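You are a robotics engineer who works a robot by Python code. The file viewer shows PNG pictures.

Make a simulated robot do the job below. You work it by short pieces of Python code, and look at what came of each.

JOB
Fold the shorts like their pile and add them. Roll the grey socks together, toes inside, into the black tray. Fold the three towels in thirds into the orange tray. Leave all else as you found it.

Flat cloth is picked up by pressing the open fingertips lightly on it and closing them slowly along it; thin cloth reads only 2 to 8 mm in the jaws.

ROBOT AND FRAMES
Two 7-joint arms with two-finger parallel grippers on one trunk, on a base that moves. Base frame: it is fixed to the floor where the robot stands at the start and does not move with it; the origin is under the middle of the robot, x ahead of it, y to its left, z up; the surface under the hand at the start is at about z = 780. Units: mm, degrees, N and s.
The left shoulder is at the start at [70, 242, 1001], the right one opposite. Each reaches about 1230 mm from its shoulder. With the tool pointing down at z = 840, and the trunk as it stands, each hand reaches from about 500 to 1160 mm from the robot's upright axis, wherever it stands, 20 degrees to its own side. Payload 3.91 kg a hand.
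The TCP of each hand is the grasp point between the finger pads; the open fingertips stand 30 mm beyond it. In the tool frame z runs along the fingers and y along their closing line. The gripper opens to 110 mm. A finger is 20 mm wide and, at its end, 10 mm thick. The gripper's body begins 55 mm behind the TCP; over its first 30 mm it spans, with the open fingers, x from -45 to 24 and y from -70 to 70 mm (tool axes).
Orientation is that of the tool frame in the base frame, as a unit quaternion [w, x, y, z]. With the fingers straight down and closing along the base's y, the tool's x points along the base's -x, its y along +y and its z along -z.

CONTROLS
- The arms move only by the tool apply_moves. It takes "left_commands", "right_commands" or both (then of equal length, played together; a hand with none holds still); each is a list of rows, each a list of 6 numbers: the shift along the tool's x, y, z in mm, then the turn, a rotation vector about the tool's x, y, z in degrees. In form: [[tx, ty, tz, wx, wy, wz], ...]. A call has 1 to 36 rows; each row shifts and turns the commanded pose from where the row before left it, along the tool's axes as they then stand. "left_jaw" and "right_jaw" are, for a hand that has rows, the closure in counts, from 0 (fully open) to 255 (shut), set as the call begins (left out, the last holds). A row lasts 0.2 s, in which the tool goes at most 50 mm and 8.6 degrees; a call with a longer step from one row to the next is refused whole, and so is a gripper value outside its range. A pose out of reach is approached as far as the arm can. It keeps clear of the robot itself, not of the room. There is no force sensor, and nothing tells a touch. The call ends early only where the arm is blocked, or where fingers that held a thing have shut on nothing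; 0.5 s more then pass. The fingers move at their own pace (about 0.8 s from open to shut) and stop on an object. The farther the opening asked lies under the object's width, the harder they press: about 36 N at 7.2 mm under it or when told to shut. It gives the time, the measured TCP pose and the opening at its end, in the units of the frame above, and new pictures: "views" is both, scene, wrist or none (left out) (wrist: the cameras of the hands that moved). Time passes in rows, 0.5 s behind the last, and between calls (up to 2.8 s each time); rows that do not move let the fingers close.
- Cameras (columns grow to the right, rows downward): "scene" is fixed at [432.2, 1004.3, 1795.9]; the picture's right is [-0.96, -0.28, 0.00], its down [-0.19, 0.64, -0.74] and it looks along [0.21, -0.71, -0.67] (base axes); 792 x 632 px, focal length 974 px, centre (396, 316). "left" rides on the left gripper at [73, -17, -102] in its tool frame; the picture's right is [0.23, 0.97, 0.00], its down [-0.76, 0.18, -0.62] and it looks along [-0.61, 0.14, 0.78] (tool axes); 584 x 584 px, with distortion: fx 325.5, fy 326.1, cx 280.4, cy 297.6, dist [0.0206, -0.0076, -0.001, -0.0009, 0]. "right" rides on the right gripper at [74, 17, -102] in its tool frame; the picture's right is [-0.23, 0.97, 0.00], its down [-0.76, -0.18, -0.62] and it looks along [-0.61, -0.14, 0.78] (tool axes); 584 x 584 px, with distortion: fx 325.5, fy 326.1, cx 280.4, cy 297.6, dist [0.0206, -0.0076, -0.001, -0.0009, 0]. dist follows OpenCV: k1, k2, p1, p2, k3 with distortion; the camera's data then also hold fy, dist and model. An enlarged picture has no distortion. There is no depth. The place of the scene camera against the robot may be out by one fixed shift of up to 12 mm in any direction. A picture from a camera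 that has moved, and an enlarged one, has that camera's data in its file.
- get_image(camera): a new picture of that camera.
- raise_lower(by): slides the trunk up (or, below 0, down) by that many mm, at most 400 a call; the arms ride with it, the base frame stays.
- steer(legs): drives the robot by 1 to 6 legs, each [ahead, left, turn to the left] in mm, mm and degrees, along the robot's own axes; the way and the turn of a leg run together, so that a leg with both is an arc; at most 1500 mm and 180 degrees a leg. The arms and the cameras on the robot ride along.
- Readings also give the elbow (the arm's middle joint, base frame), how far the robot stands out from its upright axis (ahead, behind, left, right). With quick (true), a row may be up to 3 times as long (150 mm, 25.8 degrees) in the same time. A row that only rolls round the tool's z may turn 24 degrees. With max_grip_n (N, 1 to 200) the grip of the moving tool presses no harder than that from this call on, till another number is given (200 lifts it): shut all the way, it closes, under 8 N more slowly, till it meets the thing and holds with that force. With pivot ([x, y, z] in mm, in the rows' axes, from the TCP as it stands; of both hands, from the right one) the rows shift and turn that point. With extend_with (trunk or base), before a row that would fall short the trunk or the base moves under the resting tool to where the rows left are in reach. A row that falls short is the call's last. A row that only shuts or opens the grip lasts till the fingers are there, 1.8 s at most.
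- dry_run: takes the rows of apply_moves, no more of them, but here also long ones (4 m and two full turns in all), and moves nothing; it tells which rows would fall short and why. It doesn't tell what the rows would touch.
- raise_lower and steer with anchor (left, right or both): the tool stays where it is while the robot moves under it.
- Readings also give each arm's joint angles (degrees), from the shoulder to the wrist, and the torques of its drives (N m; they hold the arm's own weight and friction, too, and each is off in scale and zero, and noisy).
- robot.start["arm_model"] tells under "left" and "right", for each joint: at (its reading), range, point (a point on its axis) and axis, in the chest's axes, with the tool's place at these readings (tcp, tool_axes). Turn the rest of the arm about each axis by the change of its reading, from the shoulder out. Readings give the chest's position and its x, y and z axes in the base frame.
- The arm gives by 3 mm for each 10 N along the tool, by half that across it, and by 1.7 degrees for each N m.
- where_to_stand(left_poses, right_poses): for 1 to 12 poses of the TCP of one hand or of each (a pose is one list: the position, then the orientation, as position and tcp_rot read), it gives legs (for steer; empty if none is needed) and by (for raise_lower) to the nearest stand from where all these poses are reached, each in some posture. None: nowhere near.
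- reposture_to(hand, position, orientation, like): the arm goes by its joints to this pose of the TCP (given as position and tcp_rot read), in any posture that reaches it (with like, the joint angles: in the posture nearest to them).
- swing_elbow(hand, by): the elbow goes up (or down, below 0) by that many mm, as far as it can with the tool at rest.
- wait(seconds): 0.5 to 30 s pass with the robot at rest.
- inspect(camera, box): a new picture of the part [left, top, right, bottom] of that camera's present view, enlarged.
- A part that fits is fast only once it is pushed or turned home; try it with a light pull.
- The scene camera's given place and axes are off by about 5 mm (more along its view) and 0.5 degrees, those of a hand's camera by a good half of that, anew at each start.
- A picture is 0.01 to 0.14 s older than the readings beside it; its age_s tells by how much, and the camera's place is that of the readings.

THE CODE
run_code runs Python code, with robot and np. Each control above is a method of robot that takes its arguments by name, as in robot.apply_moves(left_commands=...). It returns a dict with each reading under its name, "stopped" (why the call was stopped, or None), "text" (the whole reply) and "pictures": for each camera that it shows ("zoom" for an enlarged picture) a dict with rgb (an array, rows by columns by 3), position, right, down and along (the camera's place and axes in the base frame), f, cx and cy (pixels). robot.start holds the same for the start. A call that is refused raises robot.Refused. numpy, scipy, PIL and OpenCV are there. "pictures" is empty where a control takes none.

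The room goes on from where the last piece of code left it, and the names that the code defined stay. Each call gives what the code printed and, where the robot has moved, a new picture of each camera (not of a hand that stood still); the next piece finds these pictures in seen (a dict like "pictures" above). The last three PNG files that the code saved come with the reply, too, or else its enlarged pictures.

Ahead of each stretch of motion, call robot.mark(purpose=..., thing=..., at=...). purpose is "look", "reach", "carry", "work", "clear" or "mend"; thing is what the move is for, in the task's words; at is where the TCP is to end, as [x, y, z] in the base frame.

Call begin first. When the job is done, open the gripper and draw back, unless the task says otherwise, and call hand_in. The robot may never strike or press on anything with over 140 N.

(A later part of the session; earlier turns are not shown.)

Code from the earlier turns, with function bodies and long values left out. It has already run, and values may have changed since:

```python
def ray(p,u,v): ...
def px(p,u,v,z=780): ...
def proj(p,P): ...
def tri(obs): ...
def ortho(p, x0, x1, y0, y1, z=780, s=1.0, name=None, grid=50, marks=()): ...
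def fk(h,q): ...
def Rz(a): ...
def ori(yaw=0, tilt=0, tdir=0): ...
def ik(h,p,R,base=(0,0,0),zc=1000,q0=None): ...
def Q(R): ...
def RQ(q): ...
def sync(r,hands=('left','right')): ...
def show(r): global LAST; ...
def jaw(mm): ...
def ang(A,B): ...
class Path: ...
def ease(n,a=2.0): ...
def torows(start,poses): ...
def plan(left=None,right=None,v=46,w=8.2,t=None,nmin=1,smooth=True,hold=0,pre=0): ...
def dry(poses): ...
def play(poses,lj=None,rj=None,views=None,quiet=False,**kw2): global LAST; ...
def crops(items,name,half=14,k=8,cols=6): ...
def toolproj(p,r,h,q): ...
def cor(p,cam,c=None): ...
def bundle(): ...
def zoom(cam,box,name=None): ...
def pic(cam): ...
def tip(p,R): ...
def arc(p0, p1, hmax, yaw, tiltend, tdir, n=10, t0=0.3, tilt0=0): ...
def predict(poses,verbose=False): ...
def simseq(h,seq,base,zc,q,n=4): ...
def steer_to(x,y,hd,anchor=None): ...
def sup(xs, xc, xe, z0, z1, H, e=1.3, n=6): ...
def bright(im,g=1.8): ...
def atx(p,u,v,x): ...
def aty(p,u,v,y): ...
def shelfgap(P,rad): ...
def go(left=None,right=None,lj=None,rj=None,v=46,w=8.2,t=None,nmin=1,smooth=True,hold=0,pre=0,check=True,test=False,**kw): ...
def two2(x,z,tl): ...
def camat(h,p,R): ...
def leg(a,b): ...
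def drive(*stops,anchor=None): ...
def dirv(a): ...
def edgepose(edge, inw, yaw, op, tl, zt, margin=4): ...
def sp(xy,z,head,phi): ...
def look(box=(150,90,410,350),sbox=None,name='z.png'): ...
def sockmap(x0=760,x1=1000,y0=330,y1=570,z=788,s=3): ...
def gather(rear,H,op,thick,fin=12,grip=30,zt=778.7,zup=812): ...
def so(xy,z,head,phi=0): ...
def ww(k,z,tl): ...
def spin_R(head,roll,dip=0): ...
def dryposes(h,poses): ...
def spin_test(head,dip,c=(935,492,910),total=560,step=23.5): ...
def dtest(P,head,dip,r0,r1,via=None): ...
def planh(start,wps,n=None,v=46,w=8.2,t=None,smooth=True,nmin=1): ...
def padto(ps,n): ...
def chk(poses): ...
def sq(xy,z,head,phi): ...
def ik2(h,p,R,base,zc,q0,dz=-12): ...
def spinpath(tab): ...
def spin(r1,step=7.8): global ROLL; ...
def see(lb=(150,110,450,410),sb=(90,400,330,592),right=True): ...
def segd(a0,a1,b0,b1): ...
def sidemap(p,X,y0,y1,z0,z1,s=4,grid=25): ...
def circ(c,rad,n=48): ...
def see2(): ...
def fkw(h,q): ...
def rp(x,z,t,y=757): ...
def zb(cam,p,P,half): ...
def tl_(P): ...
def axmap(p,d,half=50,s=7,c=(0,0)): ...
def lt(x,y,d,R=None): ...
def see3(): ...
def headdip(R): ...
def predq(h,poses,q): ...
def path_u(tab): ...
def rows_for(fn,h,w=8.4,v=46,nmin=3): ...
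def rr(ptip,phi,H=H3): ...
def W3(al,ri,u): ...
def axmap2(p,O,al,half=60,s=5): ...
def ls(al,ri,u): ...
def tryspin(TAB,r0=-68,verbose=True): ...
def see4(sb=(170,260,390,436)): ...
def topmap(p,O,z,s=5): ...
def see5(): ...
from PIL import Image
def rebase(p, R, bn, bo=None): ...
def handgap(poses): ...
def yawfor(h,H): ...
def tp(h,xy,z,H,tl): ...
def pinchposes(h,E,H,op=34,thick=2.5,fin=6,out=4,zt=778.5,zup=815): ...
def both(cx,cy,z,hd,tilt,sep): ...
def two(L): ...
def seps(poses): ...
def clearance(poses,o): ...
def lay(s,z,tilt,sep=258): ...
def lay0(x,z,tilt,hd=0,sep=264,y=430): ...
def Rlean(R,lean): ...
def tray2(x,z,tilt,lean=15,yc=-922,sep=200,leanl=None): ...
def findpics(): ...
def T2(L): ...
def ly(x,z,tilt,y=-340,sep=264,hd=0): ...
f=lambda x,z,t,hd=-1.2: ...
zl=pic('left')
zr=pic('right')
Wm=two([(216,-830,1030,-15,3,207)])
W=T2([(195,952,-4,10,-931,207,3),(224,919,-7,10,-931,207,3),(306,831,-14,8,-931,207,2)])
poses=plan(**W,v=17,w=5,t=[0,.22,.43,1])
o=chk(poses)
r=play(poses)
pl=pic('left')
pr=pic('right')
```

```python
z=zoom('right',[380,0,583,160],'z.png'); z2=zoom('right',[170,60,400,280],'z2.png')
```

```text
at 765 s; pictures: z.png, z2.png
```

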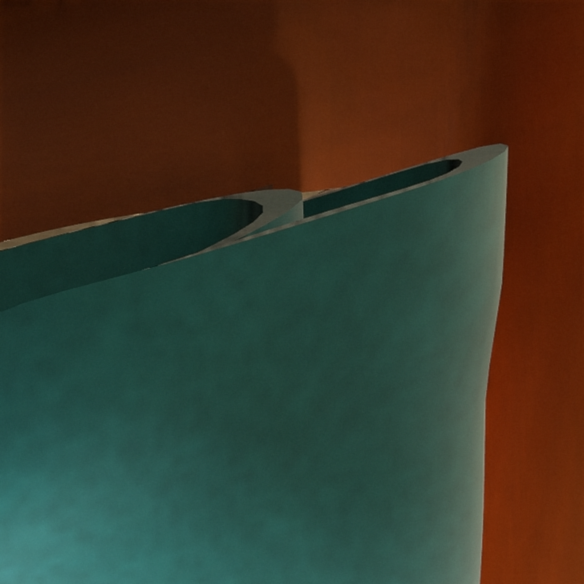

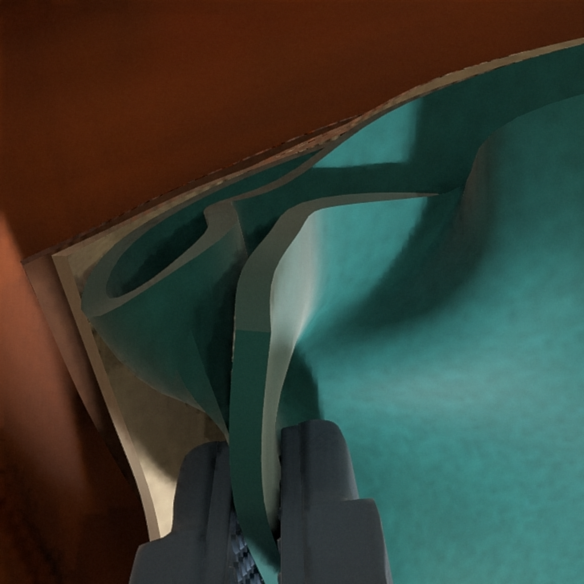

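```python
robot.mark(purpose='clear',thing='teal towel',at=[290,-925,965])
W=T2([(312,835,-14,8,-931,207,2),(315,870,-10,8,-931,208,2),(290,935,0,8,-925,215,2)])
r=go(**W,lj=46,rj=46,v=20,t=[0,.22,.52,1],pre=2)
pl=pic('left'); pr=pic('right')
Image.fromarray(np.hstack([ortho(pl,110,390,-1000,-730,z=825,s=2,grid=50),ortho(pr,110,390,-1140,-870,z=825,s=2,grid=50)])).save('o.png')
z=zoom('scene',[692,30,792,140],'z.png'); z2=zoom('right',[200,0,520,240],'z2.png')
```

```text
pred left elbow y -369.0 -363.0 x max 569.0 z min 1061.0 err 0.0 end q [104, 0, -99, 62, 106, -88, 32] end el [ 526. -369. 1149.]
 pred right elbow y -645.0 -637.0 x max 28.0 z min 1079.0 err 0.0 end q [104, 25, -106, 47, 100, -86, -131] end el [ -60. -645. 1131.]
t 768.1 stopped: None base [60.3, 65.5, -61.8] chest z 1028.0
  left [288.6, -816.1, 965.6] cmd [ 290.  -816.5  965. ] gap 46.0 q [105, 1, -99, 63, 106, -87, 33] el [527.0, -358.0, 1165.0]
  right [289.1, -1028.5, 965.2] cmd [  290.  -1028.3   964.7] gap 46.5 q [105, 26, -106, 49, 100, -86, -130] el [-71.0, -637.0, 1146.0]
at 768 s; pictures: scene, right, left, o.png, z.png, z2.png
```

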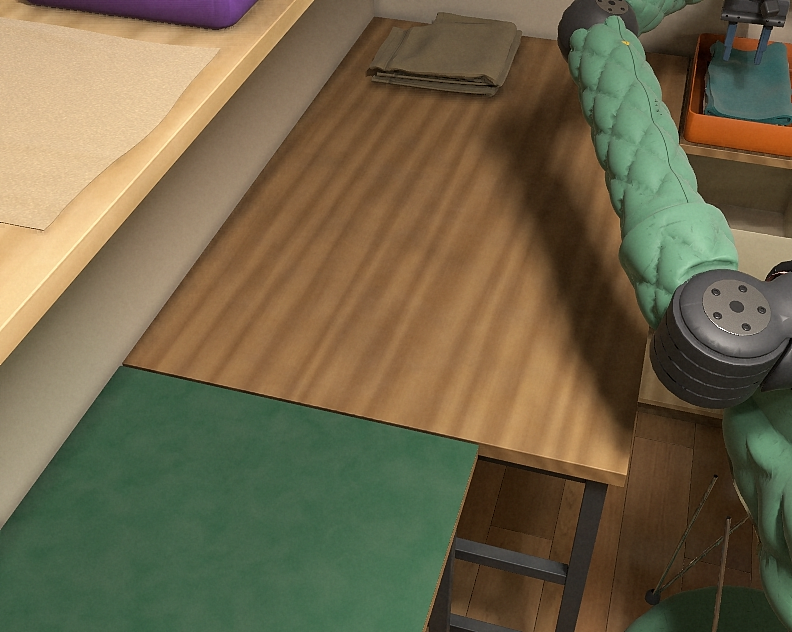

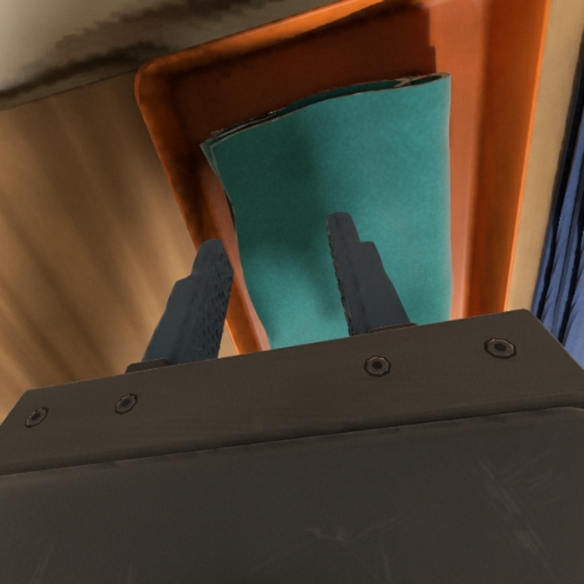

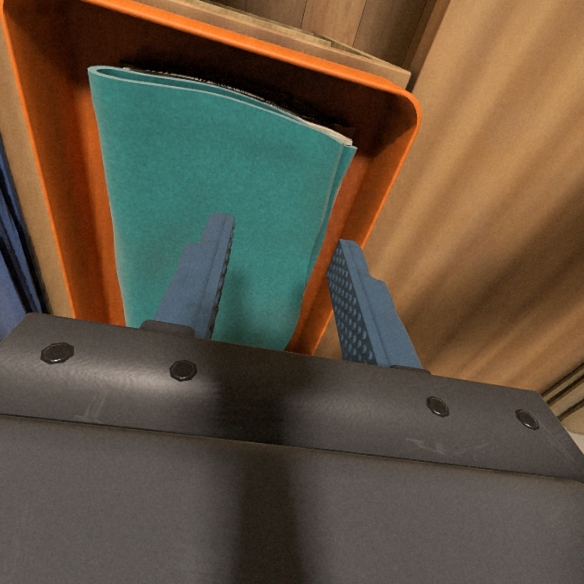

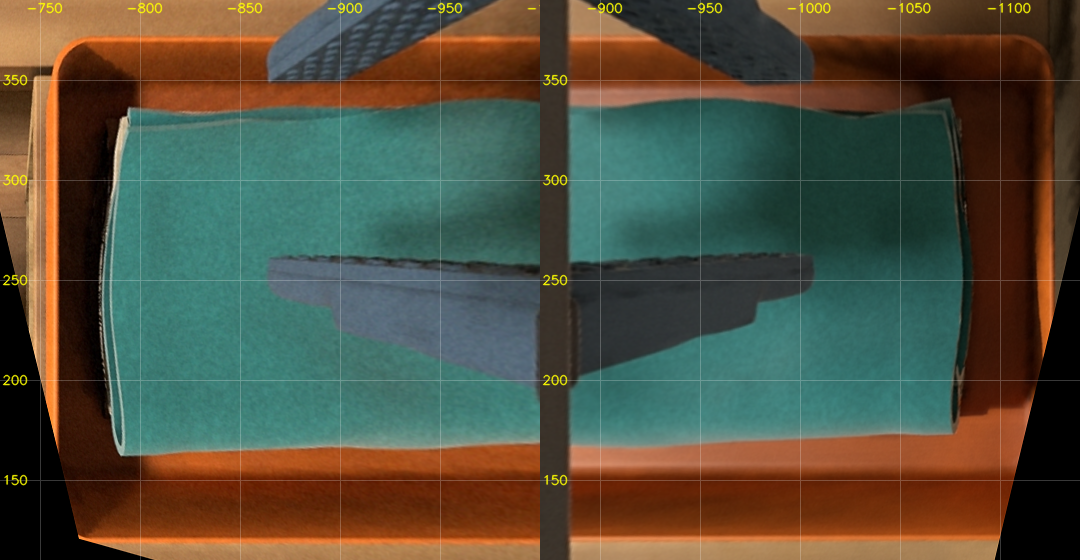

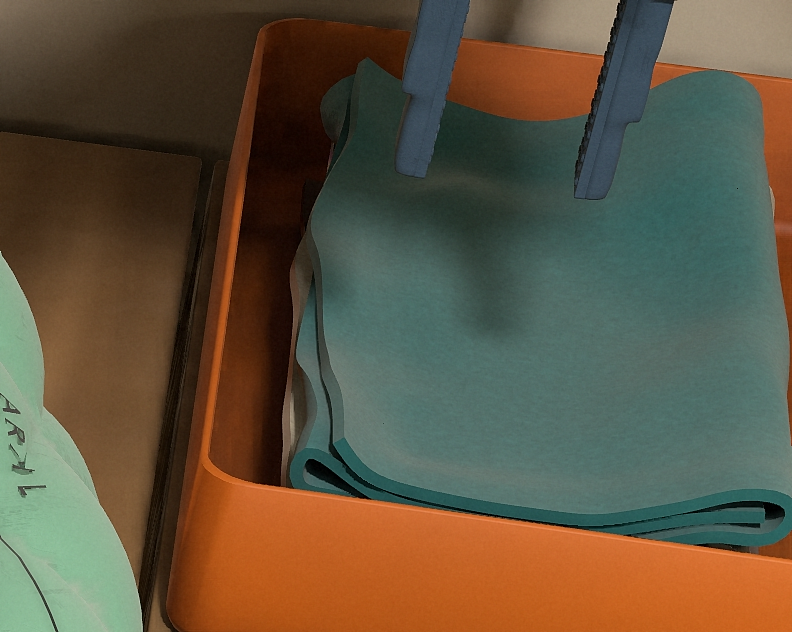

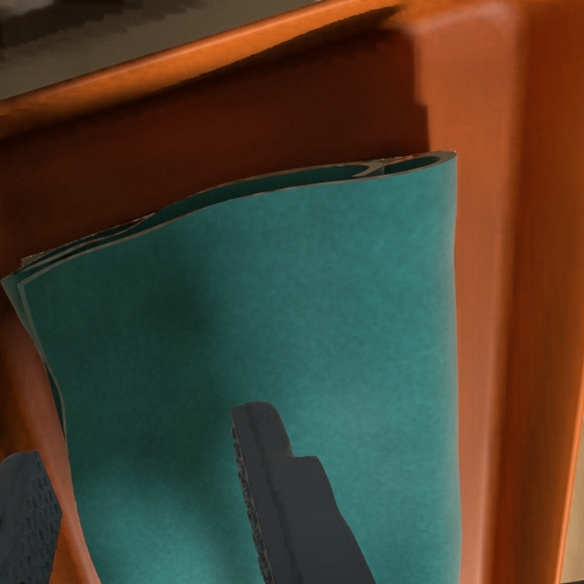

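```python
for nm,(u,v,y) in dict(farF2top=(718,70,-1078),farmid=(540,120,-1082),farcorner=(366,58,-1075),nearF2top=(740,490,-786),nearF2bot=(750,545,-786),nearmid=(590,514,-783),nearF1=(315,448,-790),rimback=(500,43,-1124),rimfront=(500,517,-754)).items():
    print(nm,aty(z,u,v,y).round())
zl=zoom('left',[70,40,380,180],'z2.png')
```

```text
farF2top [  200. -1078.   860.]
farmid [  257. -1082.   831.]
farcorner [  324. -1075.   850.]
nearF2top [ 190. -786.  848.]
nearF2bot [ 182. -786.  828.]
nearmid [ 234. -783.  833.]
nearF1 [ 326. -790.  839.]
rimback [  275. -1124.   840.]
rimfront [ 265. -754.  843.]
at 768 s; pictures: z2.png
```

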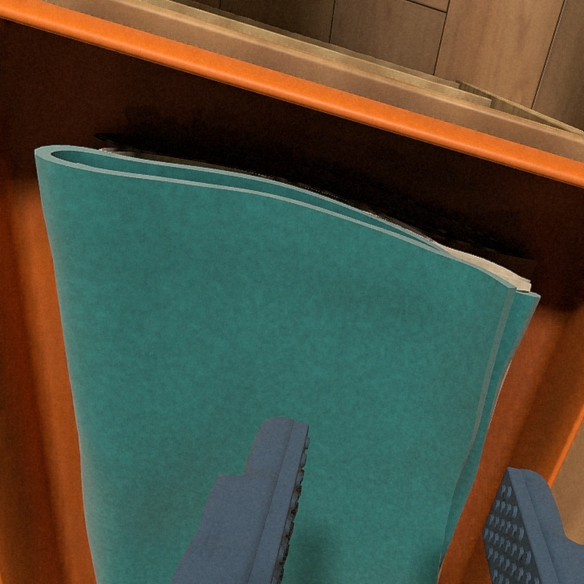

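```python
robot.mark(purpose='clear',thing='towels',at=[400,-560,1060])
W=two([(330,-770,1000,-25,3,250),(400,-560,1030,-58,6,320)])
poses=plan(**W,v=40,w=7)
o=chk(poses); print(handgap(poses).min(),clearance(poses,o))
r=play(poses,lj=110,rj=110)
z=zoom('scene',[682,20,792,160],'z.png'); z2=zoom('scene',[350,0,540,110],'z2.png')
```

```text
left 14 rows max 37.0 5.0
right 14 rows max 34.3 5.5
 pred left elbow y -364.0 -48.0 x max 805.0 z min 1155.0 err 0.0 end q [112, 46, -92, 111, 105, -95, -20] end el [ 805.  -48. 1175.]
 pred right elbow y -645.0 -595.0 x max -67.0 z min 1135.0 err 0.0 end q [123, 43, -106, 109, 110, -86, -31] end el [-247. -595. 1239.]
every row is in reach
93.0 [ 83. 440.]
t 772.1 stopped: None base [60.3, 65.6, -61.8] chest z 1028.2
  left [533.4, -472.4, 1058.8] cmd [ 534.  -472.6 1059.8] gap 109.5 q [113, 46, -93, 112, 104, -94, -20] el [802.0, -38.0, 1186.0]
  right [261.7, -642.3, 1059.9] cmd [ 262.7 -642.1 1059.8] gap 109.7 q [122, 43, -106, 109, 109, -86, -31] el [-253.0, -589.0, 1245.0]
at 772 s; pictures: scene, right, left, z.png, z2.png
```

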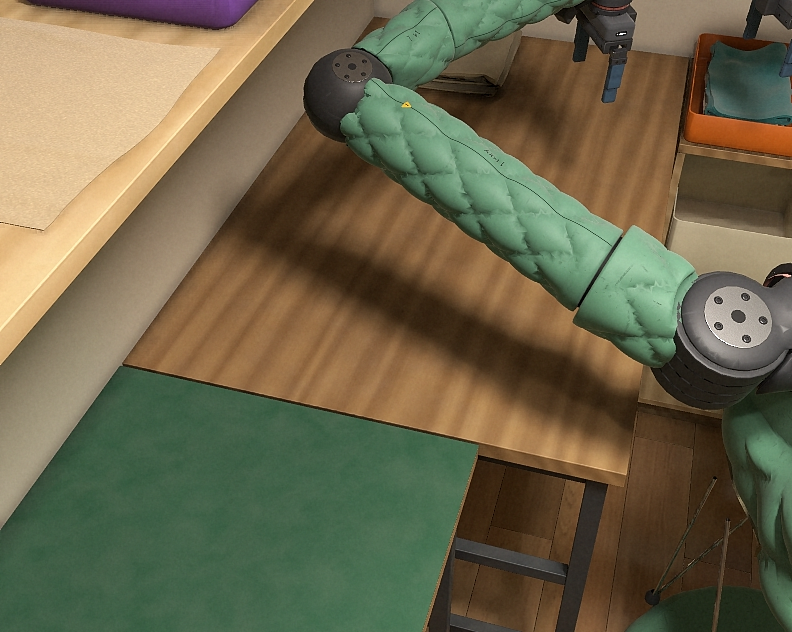

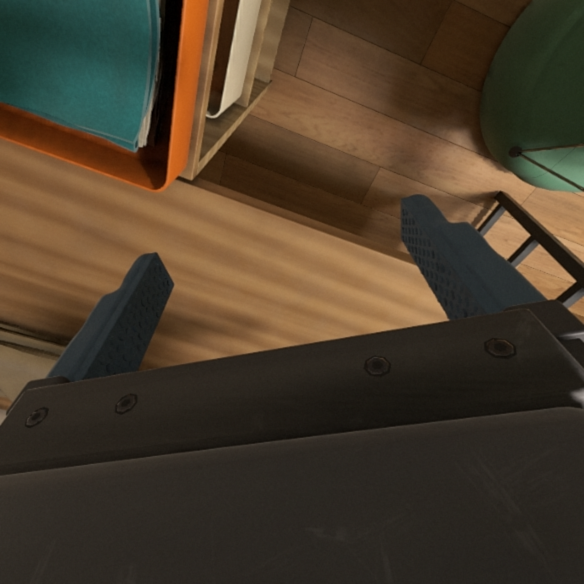

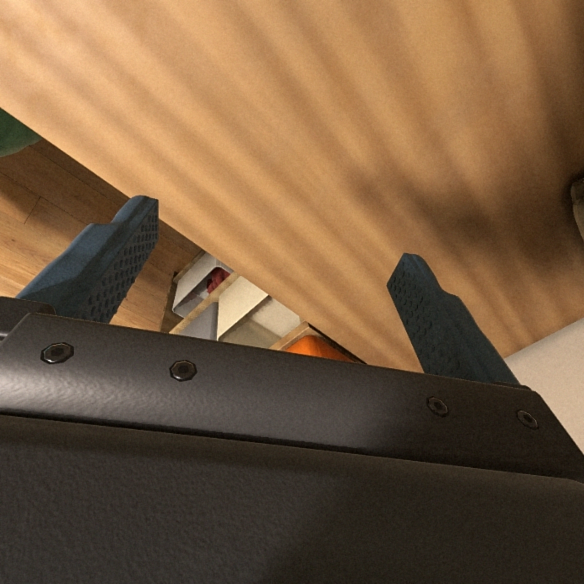

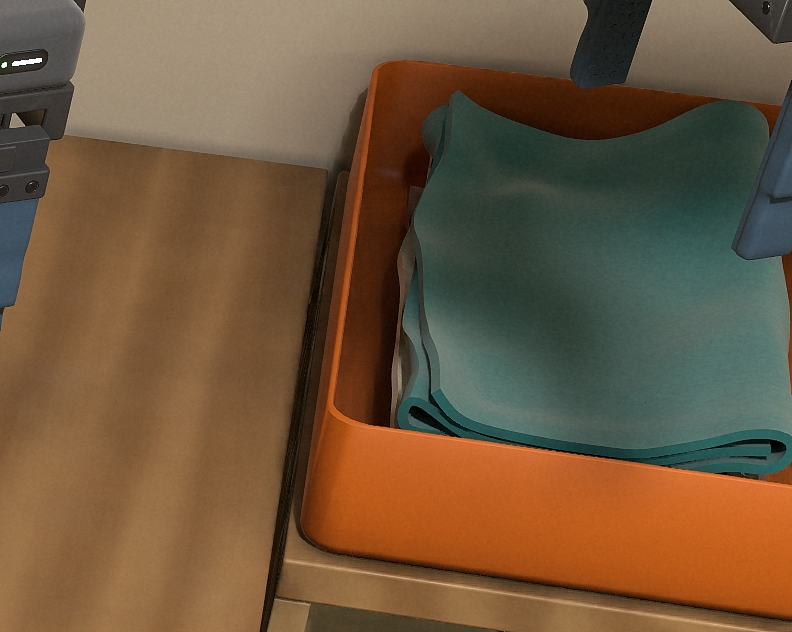

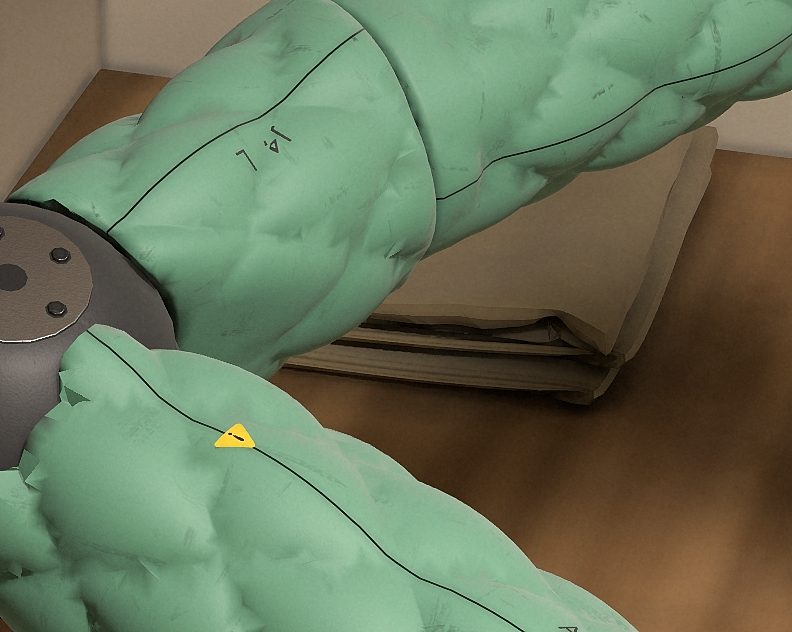

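Request:
hand_in()

```text
Handed in.
```

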